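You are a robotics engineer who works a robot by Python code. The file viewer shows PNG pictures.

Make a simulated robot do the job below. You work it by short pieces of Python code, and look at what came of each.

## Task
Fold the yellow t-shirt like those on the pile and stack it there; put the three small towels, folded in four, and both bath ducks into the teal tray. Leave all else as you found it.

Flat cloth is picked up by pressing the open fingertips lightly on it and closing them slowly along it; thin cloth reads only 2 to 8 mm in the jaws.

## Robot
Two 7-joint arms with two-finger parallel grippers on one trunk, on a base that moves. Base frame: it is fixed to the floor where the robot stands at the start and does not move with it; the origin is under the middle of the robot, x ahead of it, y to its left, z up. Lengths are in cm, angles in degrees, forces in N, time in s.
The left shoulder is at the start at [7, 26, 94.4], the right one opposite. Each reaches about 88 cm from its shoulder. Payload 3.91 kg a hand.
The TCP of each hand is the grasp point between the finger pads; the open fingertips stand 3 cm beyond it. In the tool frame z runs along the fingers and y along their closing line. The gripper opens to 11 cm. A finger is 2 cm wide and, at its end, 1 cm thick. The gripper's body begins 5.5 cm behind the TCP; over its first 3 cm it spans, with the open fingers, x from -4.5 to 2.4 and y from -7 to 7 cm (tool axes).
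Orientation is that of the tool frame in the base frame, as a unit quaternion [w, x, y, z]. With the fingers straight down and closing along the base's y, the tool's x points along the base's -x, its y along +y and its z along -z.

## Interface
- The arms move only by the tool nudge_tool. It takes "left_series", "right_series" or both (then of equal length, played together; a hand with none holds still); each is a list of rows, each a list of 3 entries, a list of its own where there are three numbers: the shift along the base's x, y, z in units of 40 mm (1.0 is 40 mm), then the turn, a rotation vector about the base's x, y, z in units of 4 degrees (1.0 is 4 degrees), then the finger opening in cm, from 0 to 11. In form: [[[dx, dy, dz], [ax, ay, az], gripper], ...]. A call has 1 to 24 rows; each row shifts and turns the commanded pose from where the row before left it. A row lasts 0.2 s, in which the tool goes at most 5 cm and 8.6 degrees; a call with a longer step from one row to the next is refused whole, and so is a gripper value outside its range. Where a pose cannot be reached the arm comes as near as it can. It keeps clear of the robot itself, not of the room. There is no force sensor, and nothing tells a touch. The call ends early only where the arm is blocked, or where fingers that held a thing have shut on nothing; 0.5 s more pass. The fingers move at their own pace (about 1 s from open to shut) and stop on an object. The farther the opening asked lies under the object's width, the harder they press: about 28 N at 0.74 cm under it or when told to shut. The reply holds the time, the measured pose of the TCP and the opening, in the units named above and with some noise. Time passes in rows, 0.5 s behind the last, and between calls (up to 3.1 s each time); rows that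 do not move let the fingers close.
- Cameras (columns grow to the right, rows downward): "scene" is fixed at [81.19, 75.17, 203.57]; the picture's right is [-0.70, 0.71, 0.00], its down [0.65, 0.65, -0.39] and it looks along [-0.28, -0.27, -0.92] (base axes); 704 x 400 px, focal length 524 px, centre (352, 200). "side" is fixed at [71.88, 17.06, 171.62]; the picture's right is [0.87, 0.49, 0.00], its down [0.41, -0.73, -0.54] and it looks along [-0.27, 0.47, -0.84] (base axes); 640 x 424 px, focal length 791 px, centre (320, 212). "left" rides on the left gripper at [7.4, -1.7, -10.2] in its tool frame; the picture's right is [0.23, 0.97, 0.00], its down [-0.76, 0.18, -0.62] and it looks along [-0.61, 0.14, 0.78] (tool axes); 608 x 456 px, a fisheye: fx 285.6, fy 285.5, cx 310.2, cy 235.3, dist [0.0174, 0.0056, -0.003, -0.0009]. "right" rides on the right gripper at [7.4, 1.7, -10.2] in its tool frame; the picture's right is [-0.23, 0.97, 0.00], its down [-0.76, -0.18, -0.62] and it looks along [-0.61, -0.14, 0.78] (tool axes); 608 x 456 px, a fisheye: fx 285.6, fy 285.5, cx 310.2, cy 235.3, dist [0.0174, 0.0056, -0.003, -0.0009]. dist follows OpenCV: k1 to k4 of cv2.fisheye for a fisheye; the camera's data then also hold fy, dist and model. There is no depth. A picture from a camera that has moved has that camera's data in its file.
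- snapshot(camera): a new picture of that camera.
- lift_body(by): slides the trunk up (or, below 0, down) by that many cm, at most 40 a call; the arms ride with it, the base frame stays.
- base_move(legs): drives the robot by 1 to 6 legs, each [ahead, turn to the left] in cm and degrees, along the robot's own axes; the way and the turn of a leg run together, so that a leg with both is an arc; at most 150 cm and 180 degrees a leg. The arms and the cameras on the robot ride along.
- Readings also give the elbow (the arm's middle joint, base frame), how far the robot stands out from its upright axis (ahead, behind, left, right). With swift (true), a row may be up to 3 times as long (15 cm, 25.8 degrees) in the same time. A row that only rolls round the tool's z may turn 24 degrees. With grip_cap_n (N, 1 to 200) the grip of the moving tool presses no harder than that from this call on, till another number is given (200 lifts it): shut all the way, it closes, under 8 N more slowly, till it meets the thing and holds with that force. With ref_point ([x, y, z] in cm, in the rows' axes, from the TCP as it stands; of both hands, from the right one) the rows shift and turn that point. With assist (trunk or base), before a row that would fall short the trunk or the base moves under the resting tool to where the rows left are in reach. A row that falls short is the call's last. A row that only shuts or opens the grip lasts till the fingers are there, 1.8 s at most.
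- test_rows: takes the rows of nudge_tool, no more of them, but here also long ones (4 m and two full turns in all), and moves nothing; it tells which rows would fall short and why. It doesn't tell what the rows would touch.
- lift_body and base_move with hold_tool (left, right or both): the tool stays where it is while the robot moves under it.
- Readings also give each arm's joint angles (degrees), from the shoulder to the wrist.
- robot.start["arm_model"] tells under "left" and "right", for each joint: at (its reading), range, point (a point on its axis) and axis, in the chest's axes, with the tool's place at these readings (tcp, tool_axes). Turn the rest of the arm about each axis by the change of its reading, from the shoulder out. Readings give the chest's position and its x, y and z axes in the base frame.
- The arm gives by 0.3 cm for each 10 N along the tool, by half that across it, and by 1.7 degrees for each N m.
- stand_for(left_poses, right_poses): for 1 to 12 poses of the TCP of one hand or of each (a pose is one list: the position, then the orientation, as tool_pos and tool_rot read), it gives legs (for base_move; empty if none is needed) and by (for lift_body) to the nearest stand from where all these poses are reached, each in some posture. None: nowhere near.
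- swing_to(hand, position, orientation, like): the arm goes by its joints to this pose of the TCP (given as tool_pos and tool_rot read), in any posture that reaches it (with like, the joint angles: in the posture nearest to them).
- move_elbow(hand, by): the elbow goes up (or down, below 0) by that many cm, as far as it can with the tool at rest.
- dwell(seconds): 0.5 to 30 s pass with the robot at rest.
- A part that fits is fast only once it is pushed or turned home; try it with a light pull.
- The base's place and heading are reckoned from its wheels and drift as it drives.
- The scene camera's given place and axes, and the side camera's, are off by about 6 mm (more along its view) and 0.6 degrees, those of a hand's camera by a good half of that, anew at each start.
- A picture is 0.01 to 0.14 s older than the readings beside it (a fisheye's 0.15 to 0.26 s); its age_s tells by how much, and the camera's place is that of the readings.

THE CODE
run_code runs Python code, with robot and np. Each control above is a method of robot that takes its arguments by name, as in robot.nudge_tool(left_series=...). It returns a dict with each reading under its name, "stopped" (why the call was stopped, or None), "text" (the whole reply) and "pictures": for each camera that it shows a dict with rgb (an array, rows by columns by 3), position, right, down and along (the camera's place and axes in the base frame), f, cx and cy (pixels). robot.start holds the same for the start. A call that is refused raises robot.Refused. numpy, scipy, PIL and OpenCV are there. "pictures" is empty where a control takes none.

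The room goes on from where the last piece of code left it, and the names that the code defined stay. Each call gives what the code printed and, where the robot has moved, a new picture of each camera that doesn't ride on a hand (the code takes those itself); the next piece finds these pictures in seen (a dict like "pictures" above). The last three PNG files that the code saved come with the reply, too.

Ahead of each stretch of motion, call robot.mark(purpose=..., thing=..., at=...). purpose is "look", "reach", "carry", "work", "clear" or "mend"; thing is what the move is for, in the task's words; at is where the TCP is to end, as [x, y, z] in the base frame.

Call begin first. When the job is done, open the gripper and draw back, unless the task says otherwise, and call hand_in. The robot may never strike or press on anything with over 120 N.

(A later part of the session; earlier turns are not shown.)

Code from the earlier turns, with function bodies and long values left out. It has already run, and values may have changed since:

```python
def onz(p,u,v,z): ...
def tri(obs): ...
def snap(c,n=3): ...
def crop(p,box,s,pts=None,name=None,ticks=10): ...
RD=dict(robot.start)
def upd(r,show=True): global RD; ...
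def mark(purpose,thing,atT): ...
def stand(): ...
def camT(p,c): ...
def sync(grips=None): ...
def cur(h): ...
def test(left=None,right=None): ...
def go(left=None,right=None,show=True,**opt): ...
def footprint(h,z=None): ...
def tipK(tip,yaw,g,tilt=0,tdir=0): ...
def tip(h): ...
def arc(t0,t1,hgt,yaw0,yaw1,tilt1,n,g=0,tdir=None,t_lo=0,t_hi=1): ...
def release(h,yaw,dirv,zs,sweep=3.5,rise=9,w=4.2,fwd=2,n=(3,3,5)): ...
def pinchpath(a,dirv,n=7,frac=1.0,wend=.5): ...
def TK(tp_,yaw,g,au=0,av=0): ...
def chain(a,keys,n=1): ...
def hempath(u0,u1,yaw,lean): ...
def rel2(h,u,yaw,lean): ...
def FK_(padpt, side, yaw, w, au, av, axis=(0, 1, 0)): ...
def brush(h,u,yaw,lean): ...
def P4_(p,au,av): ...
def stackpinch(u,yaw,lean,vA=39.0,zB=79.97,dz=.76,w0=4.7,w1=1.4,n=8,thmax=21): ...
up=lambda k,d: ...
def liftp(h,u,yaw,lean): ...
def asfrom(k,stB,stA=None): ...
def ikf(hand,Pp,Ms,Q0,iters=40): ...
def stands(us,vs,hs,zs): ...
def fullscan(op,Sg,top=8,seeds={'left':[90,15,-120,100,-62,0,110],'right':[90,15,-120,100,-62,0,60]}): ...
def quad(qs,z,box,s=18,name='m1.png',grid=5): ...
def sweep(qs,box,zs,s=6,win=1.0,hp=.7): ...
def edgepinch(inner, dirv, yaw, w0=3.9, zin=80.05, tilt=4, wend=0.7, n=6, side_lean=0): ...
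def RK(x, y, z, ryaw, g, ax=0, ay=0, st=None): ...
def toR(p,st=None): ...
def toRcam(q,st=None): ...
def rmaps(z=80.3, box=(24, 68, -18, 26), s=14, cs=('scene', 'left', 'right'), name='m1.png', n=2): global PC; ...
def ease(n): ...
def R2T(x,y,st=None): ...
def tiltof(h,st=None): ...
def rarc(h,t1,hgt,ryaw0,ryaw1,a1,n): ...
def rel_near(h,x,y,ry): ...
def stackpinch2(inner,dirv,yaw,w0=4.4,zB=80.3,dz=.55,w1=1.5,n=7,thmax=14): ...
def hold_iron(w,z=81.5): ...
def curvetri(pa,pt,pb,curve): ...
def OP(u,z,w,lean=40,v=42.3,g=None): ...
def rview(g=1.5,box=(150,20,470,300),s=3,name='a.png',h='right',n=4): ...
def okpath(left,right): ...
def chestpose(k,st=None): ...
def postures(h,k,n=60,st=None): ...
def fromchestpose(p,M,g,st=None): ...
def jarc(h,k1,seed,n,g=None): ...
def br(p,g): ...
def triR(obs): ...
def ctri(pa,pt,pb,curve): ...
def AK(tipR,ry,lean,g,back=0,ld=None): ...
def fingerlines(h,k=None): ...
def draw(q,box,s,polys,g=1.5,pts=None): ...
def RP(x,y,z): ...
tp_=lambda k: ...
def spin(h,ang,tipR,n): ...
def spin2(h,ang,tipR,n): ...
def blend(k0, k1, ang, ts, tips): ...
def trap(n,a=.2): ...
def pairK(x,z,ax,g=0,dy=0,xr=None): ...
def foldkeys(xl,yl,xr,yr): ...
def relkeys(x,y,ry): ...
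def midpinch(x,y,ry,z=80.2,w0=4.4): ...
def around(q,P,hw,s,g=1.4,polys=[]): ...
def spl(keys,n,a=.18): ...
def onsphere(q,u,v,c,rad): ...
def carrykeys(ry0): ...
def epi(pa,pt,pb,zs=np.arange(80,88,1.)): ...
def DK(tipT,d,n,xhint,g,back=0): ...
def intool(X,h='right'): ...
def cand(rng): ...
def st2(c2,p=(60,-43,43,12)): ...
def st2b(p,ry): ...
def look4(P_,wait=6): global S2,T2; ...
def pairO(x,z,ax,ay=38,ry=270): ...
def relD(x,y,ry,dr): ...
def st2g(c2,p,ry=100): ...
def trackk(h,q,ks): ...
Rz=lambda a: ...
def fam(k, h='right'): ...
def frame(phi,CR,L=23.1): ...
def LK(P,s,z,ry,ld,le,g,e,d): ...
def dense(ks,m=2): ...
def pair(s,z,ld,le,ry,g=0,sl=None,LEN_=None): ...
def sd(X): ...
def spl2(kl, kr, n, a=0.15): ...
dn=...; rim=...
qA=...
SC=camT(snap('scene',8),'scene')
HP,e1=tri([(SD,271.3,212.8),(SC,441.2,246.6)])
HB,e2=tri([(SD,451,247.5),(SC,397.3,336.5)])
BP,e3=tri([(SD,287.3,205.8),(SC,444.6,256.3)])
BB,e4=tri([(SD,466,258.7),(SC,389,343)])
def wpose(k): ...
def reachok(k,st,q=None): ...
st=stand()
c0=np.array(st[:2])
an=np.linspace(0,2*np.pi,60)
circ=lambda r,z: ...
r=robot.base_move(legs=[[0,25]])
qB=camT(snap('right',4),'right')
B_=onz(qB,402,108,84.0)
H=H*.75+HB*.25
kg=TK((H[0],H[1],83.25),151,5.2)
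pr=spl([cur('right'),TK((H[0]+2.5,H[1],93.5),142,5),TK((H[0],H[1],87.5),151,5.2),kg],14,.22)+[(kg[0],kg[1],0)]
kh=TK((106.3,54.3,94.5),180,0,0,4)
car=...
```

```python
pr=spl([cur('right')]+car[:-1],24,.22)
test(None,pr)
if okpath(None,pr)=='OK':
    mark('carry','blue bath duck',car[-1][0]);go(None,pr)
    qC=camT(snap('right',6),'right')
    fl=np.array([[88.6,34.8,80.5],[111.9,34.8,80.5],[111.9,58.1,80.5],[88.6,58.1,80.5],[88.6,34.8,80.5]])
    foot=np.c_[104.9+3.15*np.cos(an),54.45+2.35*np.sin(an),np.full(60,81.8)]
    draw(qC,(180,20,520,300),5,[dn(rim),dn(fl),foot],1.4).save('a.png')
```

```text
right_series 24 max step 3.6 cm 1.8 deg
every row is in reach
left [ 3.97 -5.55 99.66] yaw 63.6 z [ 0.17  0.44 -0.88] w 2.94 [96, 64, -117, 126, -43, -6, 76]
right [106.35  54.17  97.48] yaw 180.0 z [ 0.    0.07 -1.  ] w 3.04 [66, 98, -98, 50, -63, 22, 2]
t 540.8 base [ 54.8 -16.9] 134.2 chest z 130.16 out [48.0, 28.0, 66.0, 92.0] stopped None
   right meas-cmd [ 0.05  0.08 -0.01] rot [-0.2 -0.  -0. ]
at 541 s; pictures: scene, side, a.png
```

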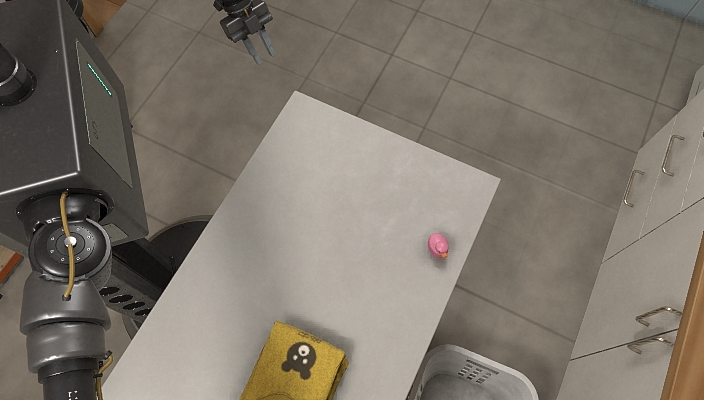

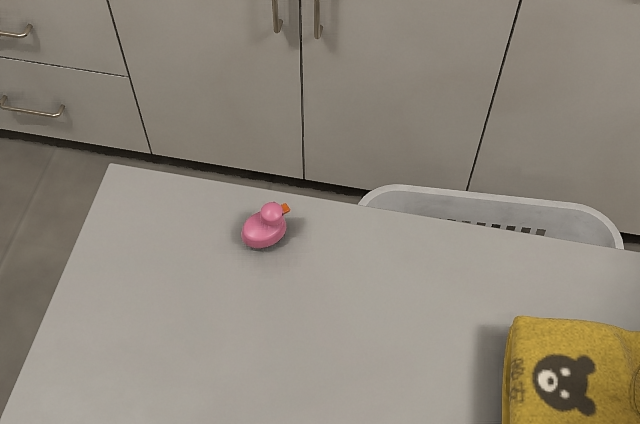

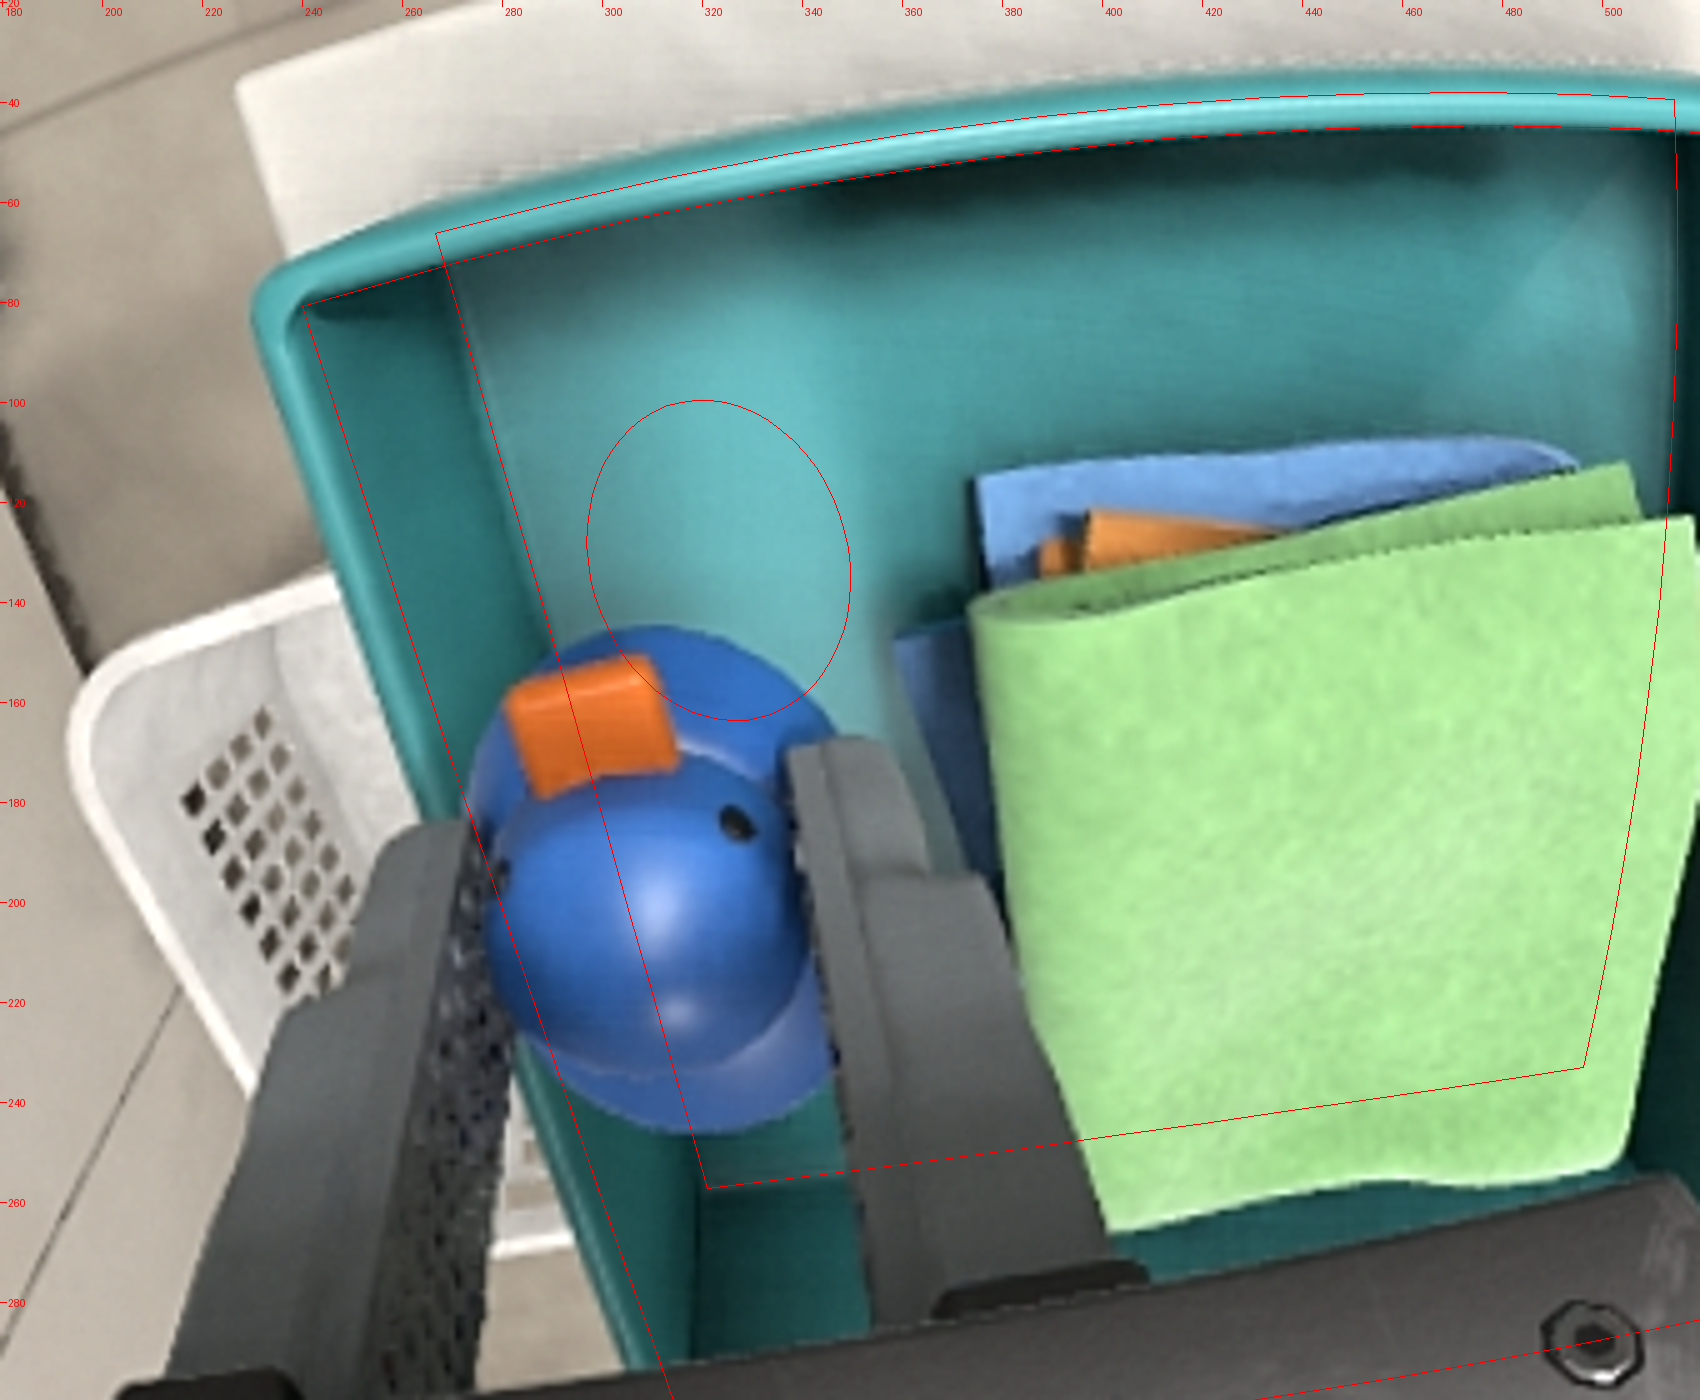

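```python
print('green fold corner',tri([(qC,374,141),(qA,187,180)]),'open',tri([(qC,518,123),(qA,154,79)]))
kp=TK((106.4,54.7,83.8),180,0,0,3)
pr=spl([cur('right'),TK((106.4,54.6,89),180,0,0,3.5),kp],10,.3)
if okpath(None,pr)=='OK':
    mark('carry','blue bath duck',kp[0]);go(None,pr)
    qD=rview(1.5,(240,60,608,380),4,n=8)
```

```text
green fold corner (array([105.86,  50.05,  87.64]), [0.52, 0.52]) open (array([105.37,  37.9 ,  86.06]), [0.03, 0.03])
left [ 3.94 -5.61 99.66] yaw 63.6 z [ 0.17  0.44 -0.88] w 2.94 [96, 64, -117, 126, -43, -6, 76]
right [106.46  54.58  86.87] yaw 180.0 z [ 0.    0.06 -1.  ] w 3.04 [54, 87, -124, 46, -22, 37, 31]
t 543.2 base [ 54.8 -16.9] 134.2 chest z 130.17 out [48.0, 28.0, 66.0, 93.0] stopped None
   right meas-cmd [0.06 0.04 0.07] rot [ 0.3 -0.2 -0. ]
at 543 s; pictures: scene, side, a.png
```

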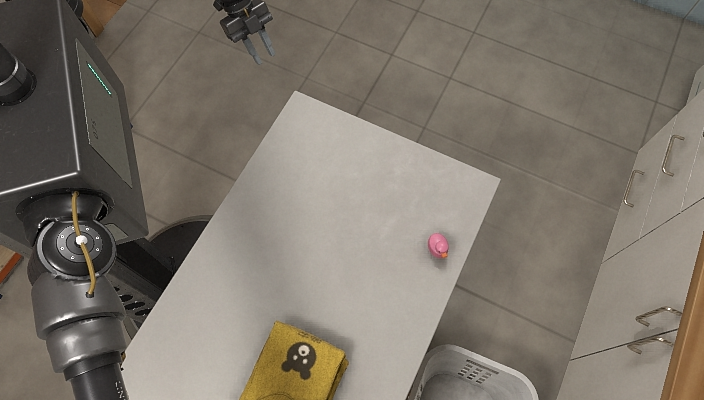

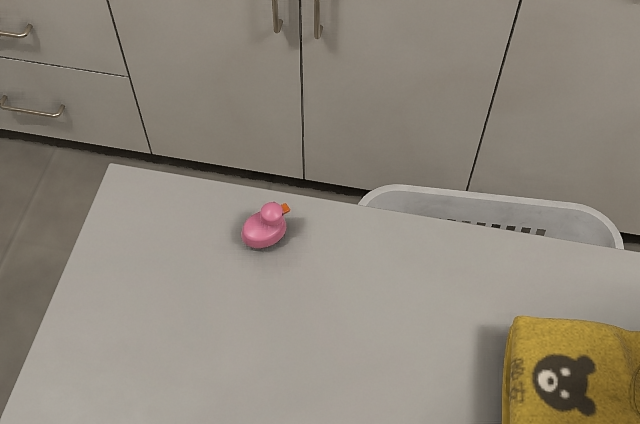

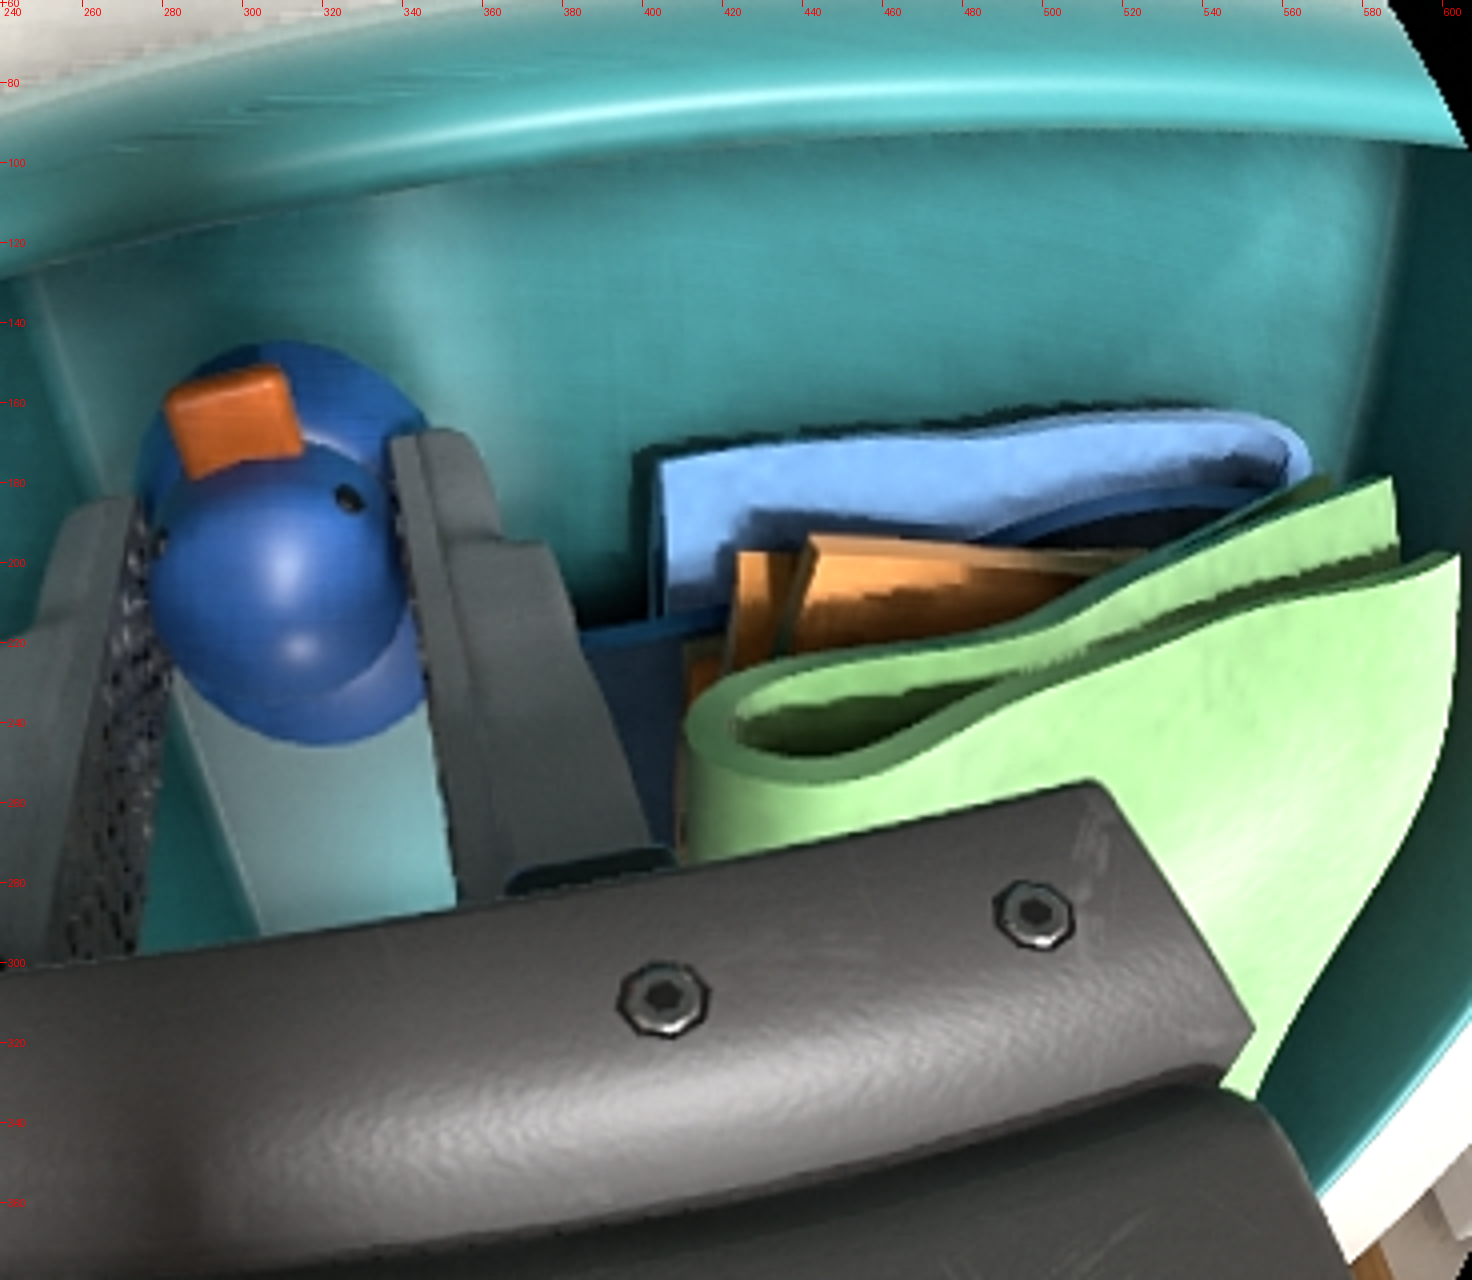

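```python
for nm,a,b in[('green loop',(373.5,141),(411,242)),('green top open',(518,123),(604,199)),('green 2nd open',(505,112),(587,179)),('orange top',(397,122),(442,194)),('orange 2',(388,128),(424,198)),('blue',(375,115),(405,175)),('blue top',(358,147),(380,217))]:
    print(nm,tri([(qC,*a),(qD,*b)]))
print(qD['position'])
```

```text
green loop (array([105.69,  50.66,  87.89]), [0.11, 0.11])
green top open (array([105.18,  38.15,  86.18]), [0.26, 0.26])
green 2nd open (array([105.73,  38.7 ,  84.84]), [0.26, 0.26])
orange top (array([105.82,  48.4 ,  84.95]), [0.16, 0.16])
orange 2 (array([105.11,  49.06,  84.05]), [0.16, 0.16])
blue (array([106.18,  49.89,  83.34]), [0.14, 0.14])
blue top (array([103.44,  51.56,  82.98]), [0.04, 0.04])
[113.26479527  52.57157559  96.26354995]
at 543 s; pictures: none, as the robot has not moved
```

```python
c=cur('right');rel=[(c[0],c[1],3.8)]
ku=TK((106.4,54.5,88),180,3.8,0,3.5)
lp=10;lu,lv=lp*np.cos(np.radians(133)),lp*np.sin(np.radians(133))
HPc=HP+[-.3,.1,0]
kh=TK((HPc[0]+1.5,HPc[1]-1,91),222,5.2,lu,lv);kg=TK((HPc[0]+.18*np.cos(np.radians(133)),HPc[1]+.18*np.sin(np.radians(133)),83.35),223,5.2,lu,lv)
out=spl([rel[0],ku,TK((106.2,54.3,91.5),180,3.8,0,4)],6,.3)
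pr=spl([out[-1],TK((103,54,95.5),181,4,0,4),TK((85,53.5,98),190,4.6,0,4),TK((50,53,97),208,5.2,-3,5),kh],24,.2)
pr=spl([rel[0],ku,TK((105.6,54.3,92.5),180,3.8,0,4),TK((100,54,96.5),182,4,0,4),TK((85,53.5,98),190,4.6,0,4),TK((50,53,97),208,5.2,-3,5),kh],30,.2)
test(None,(rel+pr)[1::2]+[kh,kg])
print(max(np.linalg.norm(a[0]-b[0]) for a,b in zip(pr[:-1],pr[1:])),[tp_(k).round(1).tolist() for k in pr[:8]])
```

```text
right_series 17 max step 7.9 cm 4.5 deg
every row is in reach
3.748751886177831 [[106.4, 54.7, 84.6], [106.4, 54.6, 85.9], [106.4, 54.5, 87.7], [106.2, 54.4, 90.1], [105.5, 54.3, 92.7], [103.2, 54.1, 95.1], [99.8, 54.0, 96.5], [96.4, 53.9, 97.1]]
at 543 s; pictures: scene, side
```

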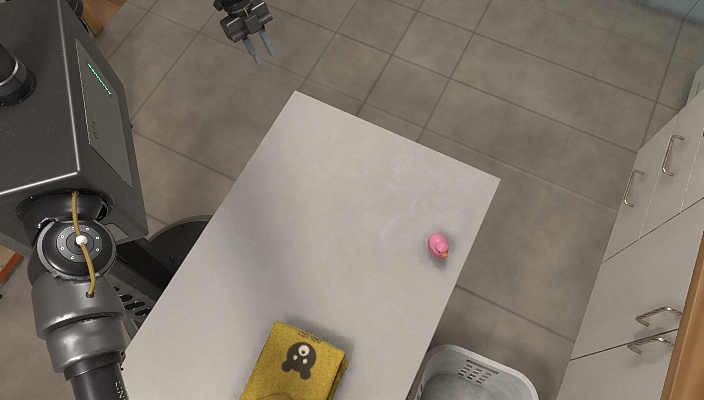

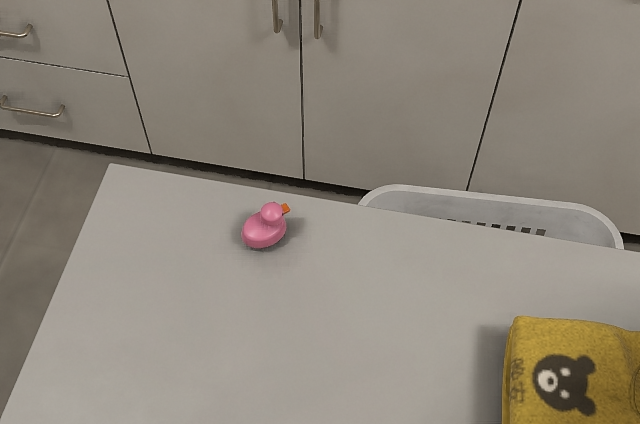

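```python
ku=TK((106,54.3,92.5),180,3.8,0,4)
p1=rel+spl([rel[0],TK((106.4,54.5,88),180,3.8,0,3.5),ku],6,.3)
mark('clear','blue bath duck',ku[0]);go(None,p1,show=False)
qE=camT(snap('right',1),'right');crop(br(qE,1.4),(180,20,540,300),4,name='b.png',ticks=20)
p2=spl([ku,TK((100,54,96.5),182,4,0,4),TK((85,53.5,98),190,4.6,0,4),TK((50,53,97),208,5.2,-3,5),kh],24,.2)
test(None,p2)
mark('reach','pink bath duck',kg[0]);go(None,p2)
qF=camT(snap('right',4),'right');draw(qF,(200,40,420,260),5,[],1.3,pts=[HP,BP]).save('a.png')
```

```text
right_series 24 max step 4.2 cm 2.5 deg
every row is in reach
left [ 3.96 -5.57 99.66] yaw 63.6 z [ 0.17  0.44 -0.88] w 2.94 [96, 64, -117, 126, -42, -6, 76]
right [27.57 53.58 93.92] yaw -137.9 z [-0.12  0.12 -0.99] w 5.12 [86, 21, -110, 50, -63, 5, 35]
t 550.6 base [ 54.8 -16.9] 134.2 chest z 130.42 out [74.0, 28.0, 66.0, 44.0] stopped None
   right meas-cmd [ 0.07  0.01 -0.03] rot [-0.1 -0.2  0.1]
at 551 s; pictures: scene, side, b.png, a.png
```

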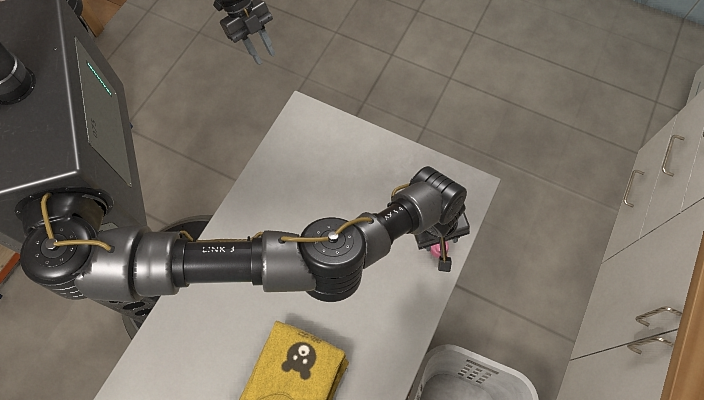

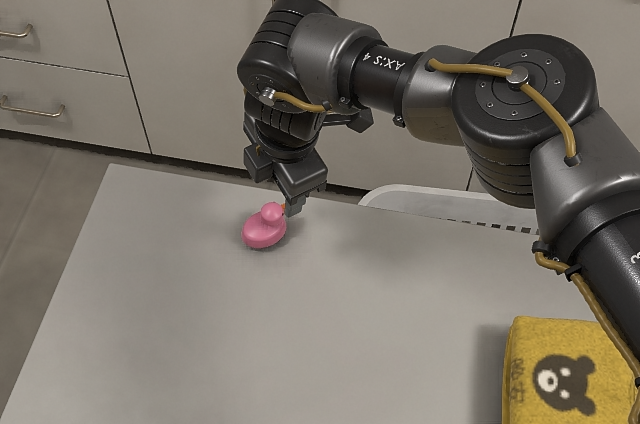

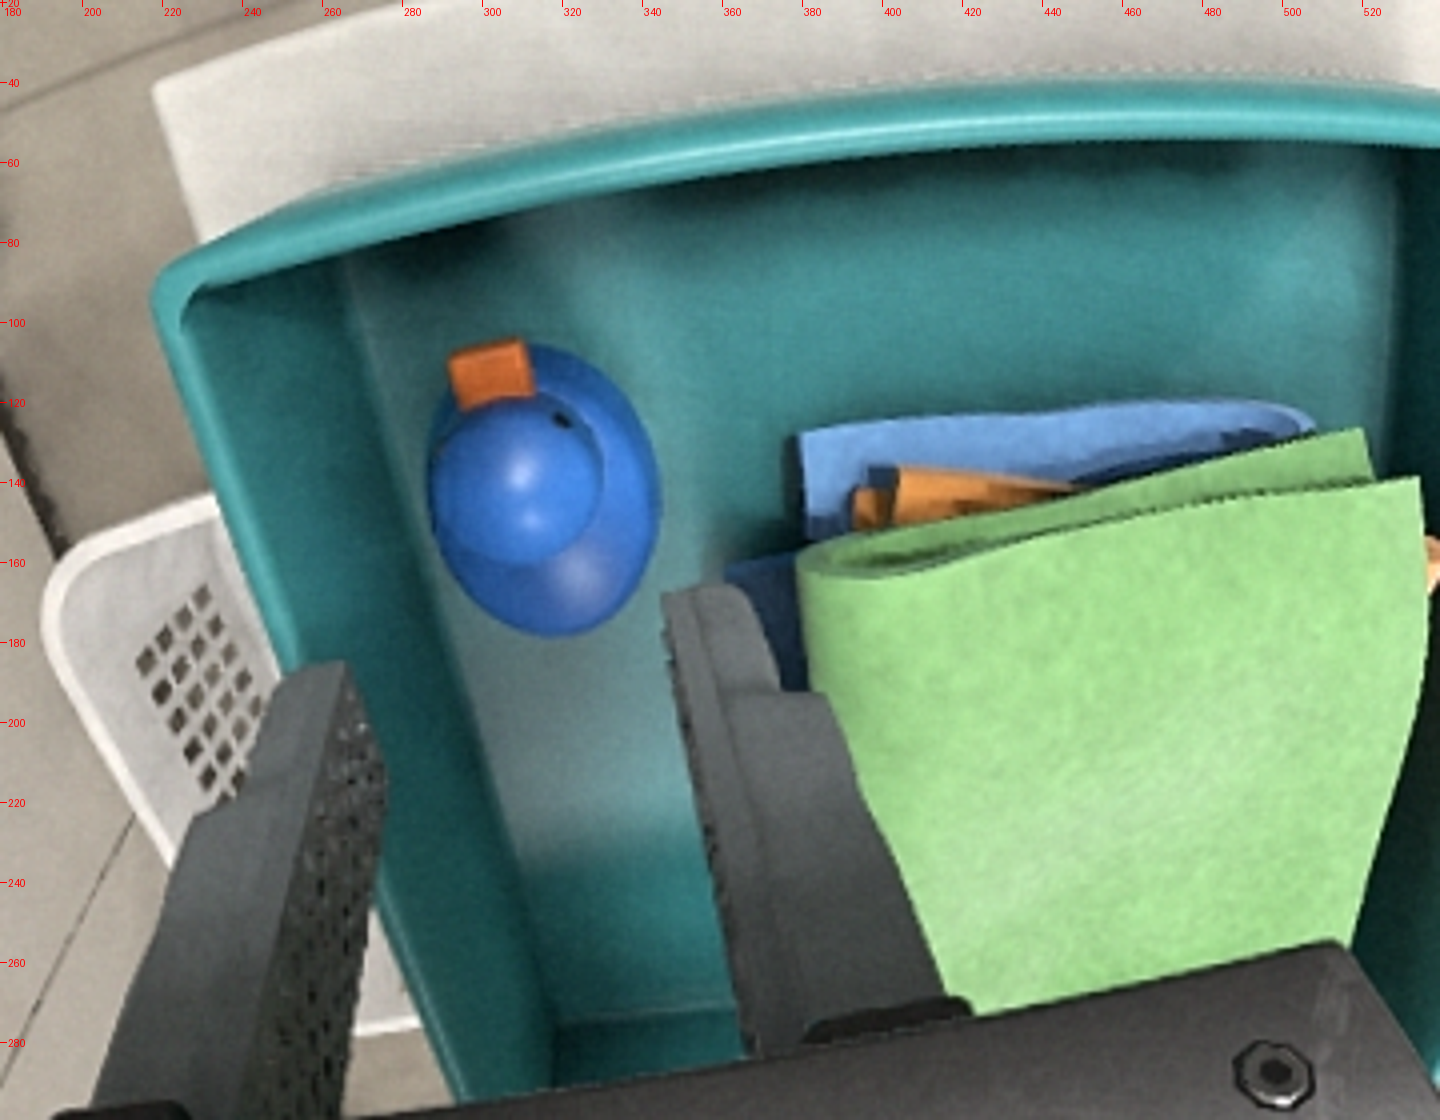

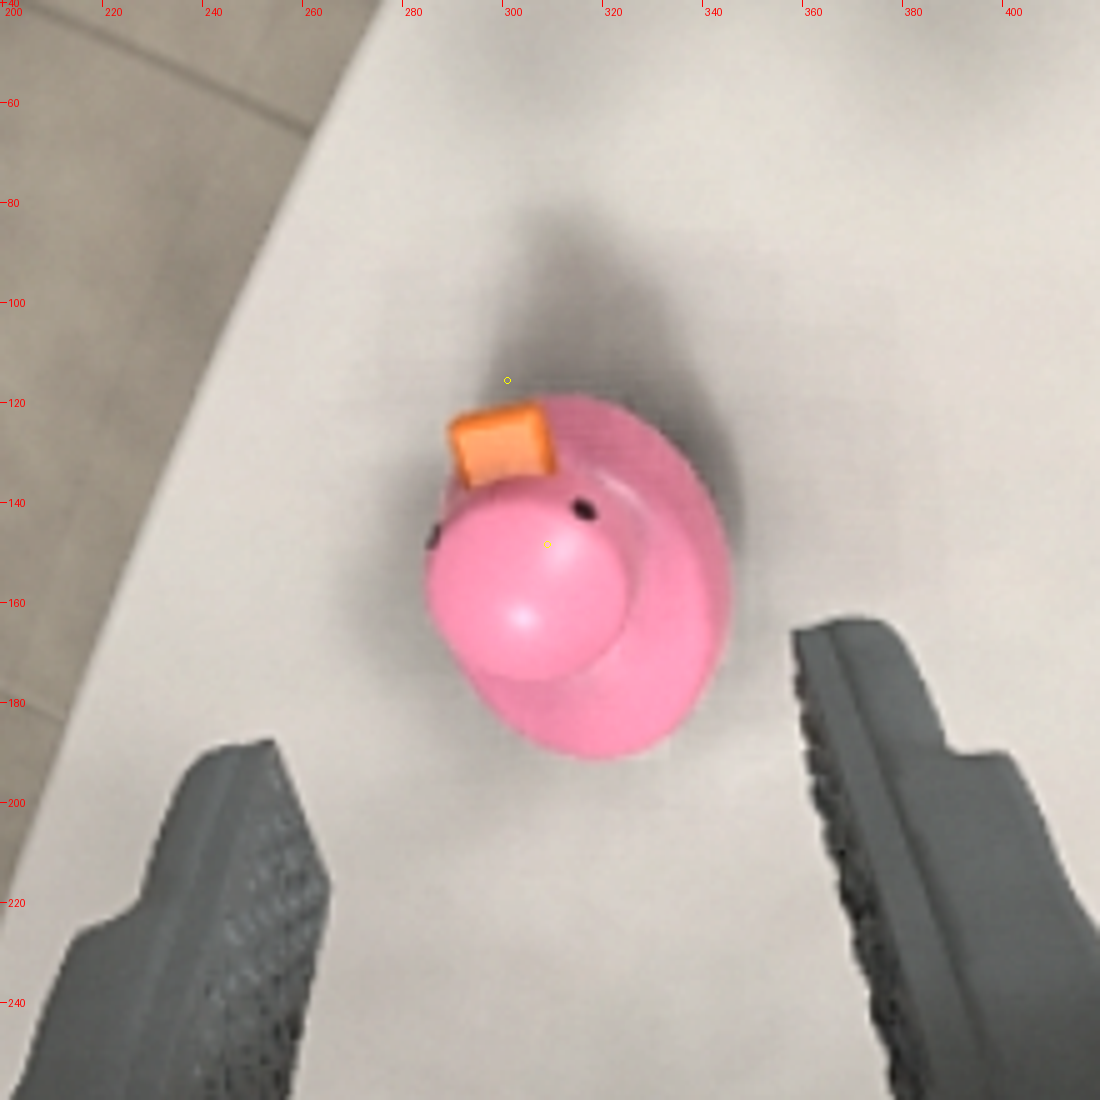

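```python
H=onz(qF,306,154.5,84.3);B_=onz(qF,298.5,122,84.0);print(H,np.degrees(np.arctan2(B_[1]-H[1],B_[0]-H[0])))
H=H*.8+HP*.2;o=.17*np.array([np.cos(np.radians(133)),np.sin(np.radians(133))])
kg=TK((H[0]+o[0],H[1]+o[1],83.35),223,5.0,lu,lv)
pr=spl([cur('right'),TK((H[0]+.35,H[1]-.35,86.8),223,5.0,lu,lv),kg],8,.3)+[(kg[0],kg[1],0)]
khp=TK((96.8,54.5,94),180,0,0,9)
car=[TK((H[0]+.3,H[1]-.3,87),223,0,lu,lv),TK((32,54,94),219,0,-6,8),TK((60,54,98),202,0,-3,9),TK((88,54.3,97.3),184,0,0,9),khp,TK((96.8,55,83.95),180,0,0,9)]
ok=okpath(None,pr+car);print(ok)
if ok=='OK':
    mark('reach','pink bath duck',kg[0]);go(None,pr,grip_cap_n=14)
    if 2.6<RD['right_width']<3.3:
        p2=spl([cur('right')]+car[:-1],24,.2);test(None,p2)
        mark('carry','pink bath duck',car[-1][0]);go(None,p2)
    qG=camT(snap('right',6),'right')
    foot=np.c_[95.4+3.15*np.cos(an),54.85+2.35*np.sin(an),np.full(60,81.8)]
    draw(qG,(180,20,520,300),5,[dn(rim),dn(fl),foot],1.4).save('a.png')
```

```text
[25.40374761 54.79656481 84.3       ] 42.48476633856637
OK
left [ 3.95 -5.6  99.66] yaw 63.6 z [ 0.17  0.44 -0.88] w 2.94 [96, 64, -117, 126, -42, -6, 76]
right [25.8  54.58 86.37] yaw -136.9 z [-0.12  0.12 -0.99] w 3.0 [76, 6, -124, 17, -53, 24, 28]
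t 553.9 base [ 54.8 -16.9] 134.2 chest z 130.42 out [76.0, 28.0, 66.0, 39.0] stopped None
   right meas-cmd [0.05 0.03 0.07] rot [-0.3 -0.   0.1]
right_series 24 max step 4.2 cm 2.5 deg
every row is in reach
left [ 3.98 -5.57 99.67] yaw 63.6 z [ 0.17  0.44 -0.88] w 2.94 [96, 64, -117, 126, -42, -6, 76]
right [96.93 54.03 96.91] yaw 179.8 z [-0.    0.16 -0.99] w 3.0 [86, 105, -104, 78, -63, 2, 18]
t 559.1 base [ 54.8 -16.9] 134.2 chest z 130.43 out [48.0, 28.0, 66.0, 85.0] stopped None
   right meas-cmd [ 0.13  0.   -0.05] rot [-0.   0.2 -0.2]
at 559 s; pictures: scene, side, a.png
```

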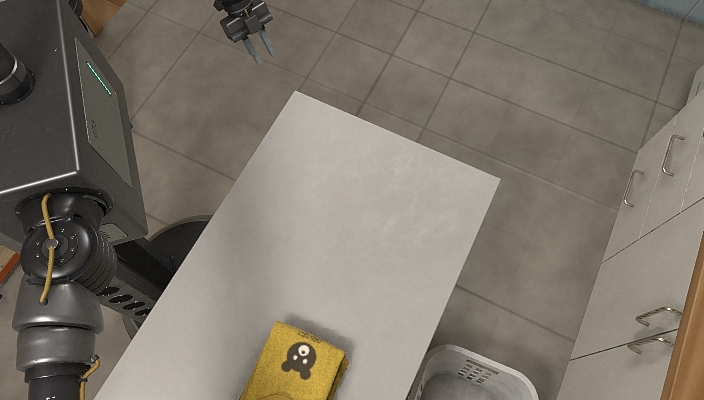

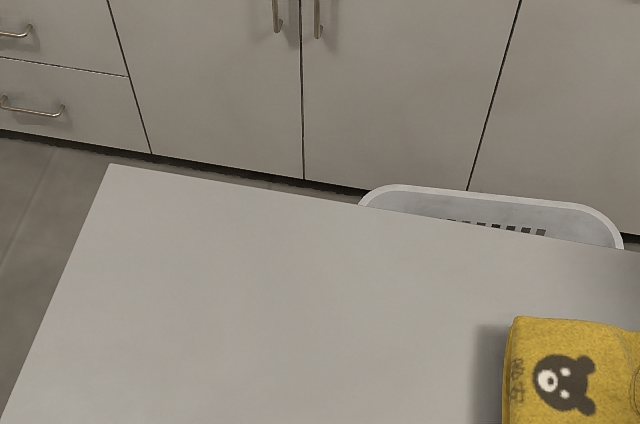

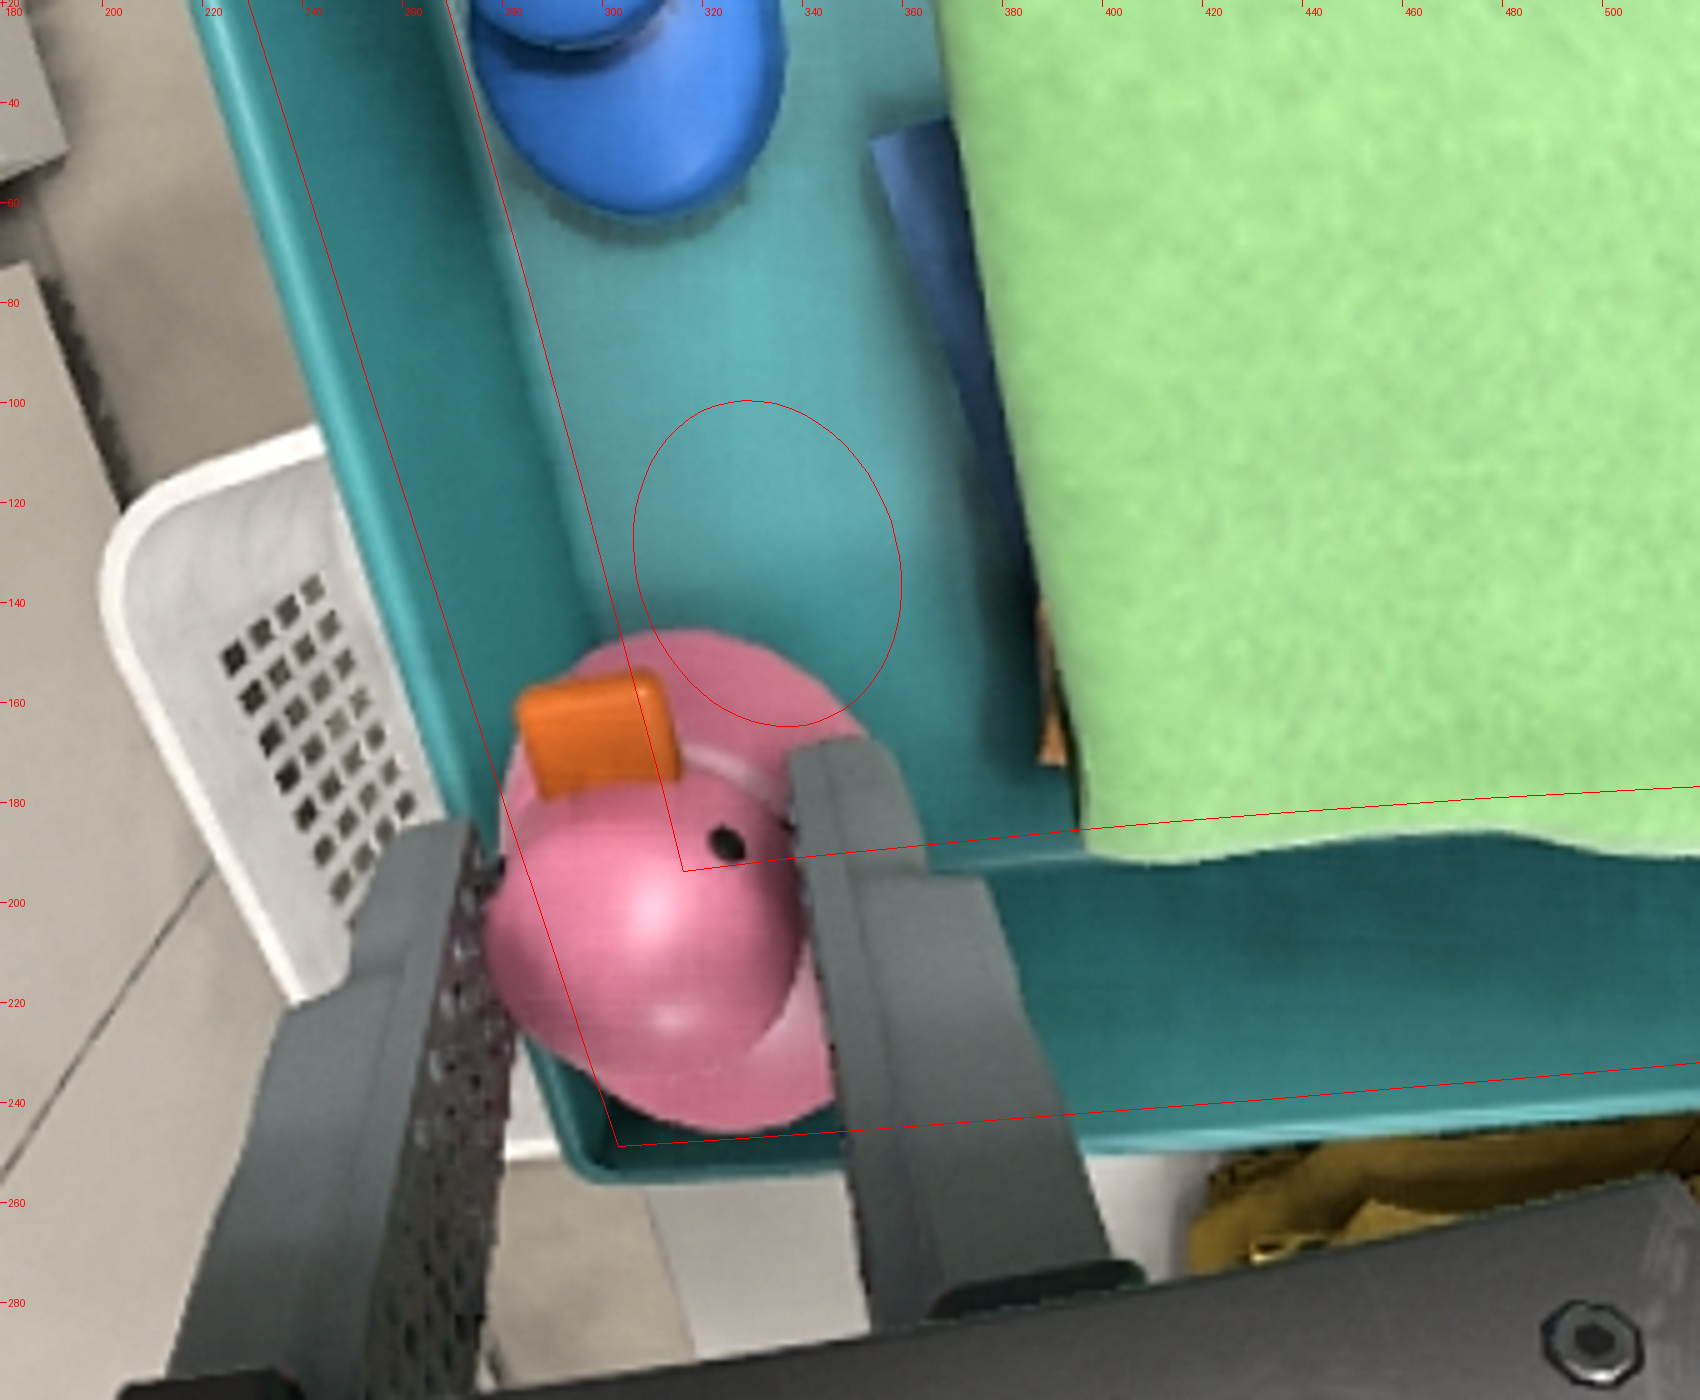

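```python
kp=TK((96.8,54.95,83.9),180,0,0,9)
pr=spl([cur('right'),TK((96.8,54.7,89),180,0,0,9),kp],10,.3)
ku=TK((96.8,54,92.5),180,3.8,0,8)
p1=[(kp[0],kp[1],3.8)]+spl([(kp[0],kp[1],3.8),TK((96.8,54.45,88),180,3.8,0,9),ku],6,.3)
if okpath(None,pr+p1)=='OK':
    go(None,pr)
    qH=rview(1.6,(240,0,608,330),4,name='b.png',n=6)
    mark('clear','pink bath duck',ku[0]);go(None,p1)
    qI=rview(1.4,(180,0,580,300),4,n=6)
```

```text
left [ 3.95 -5.59 99.66] yaw 63.6 z [ 0.17  0.44 -0.88] w 2.94 [96, 64, -117, 126, -42, -6, 76]
right [96.87 54.56 86.93] yaw 179.8 z [-0.    0.16 -0.99] w 3.0 [80, 94, -129, 71, -35, 11, 29]
t 561.3 base [ 54.8 -16.9] 134.2 chest z 130.44 out [48.0, 28.0, 66.0, 85.0] stopped None
   right meas-cmd [0.07 0.08 0.07] rot [ 0.1  0.3 -0.2]
left [ 3.97 -5.58 99.66] yaw 63.6 z [ 0.17  0.44 -0.88] w 2.94 [96, 64, -117, 126, -42, -6, 76]
right [96.94 53.64 95.46] yaw 179.8 z [ 0.    0.14 -0.99] w 3.8 [81, 104, -105, 77, -60, 4, 20]
t 563.4 base [ 54.8 -16.9] 134.2 chest z 130.43 out [48.0, 28.0, 66.0, 85.0] stopped None
   right meas-cmd [ 0.14  0.05 -0.01] rot [ 0.  -0.  -0.2]
at 563 s; pictures: scene, side, b.png, a.png
```

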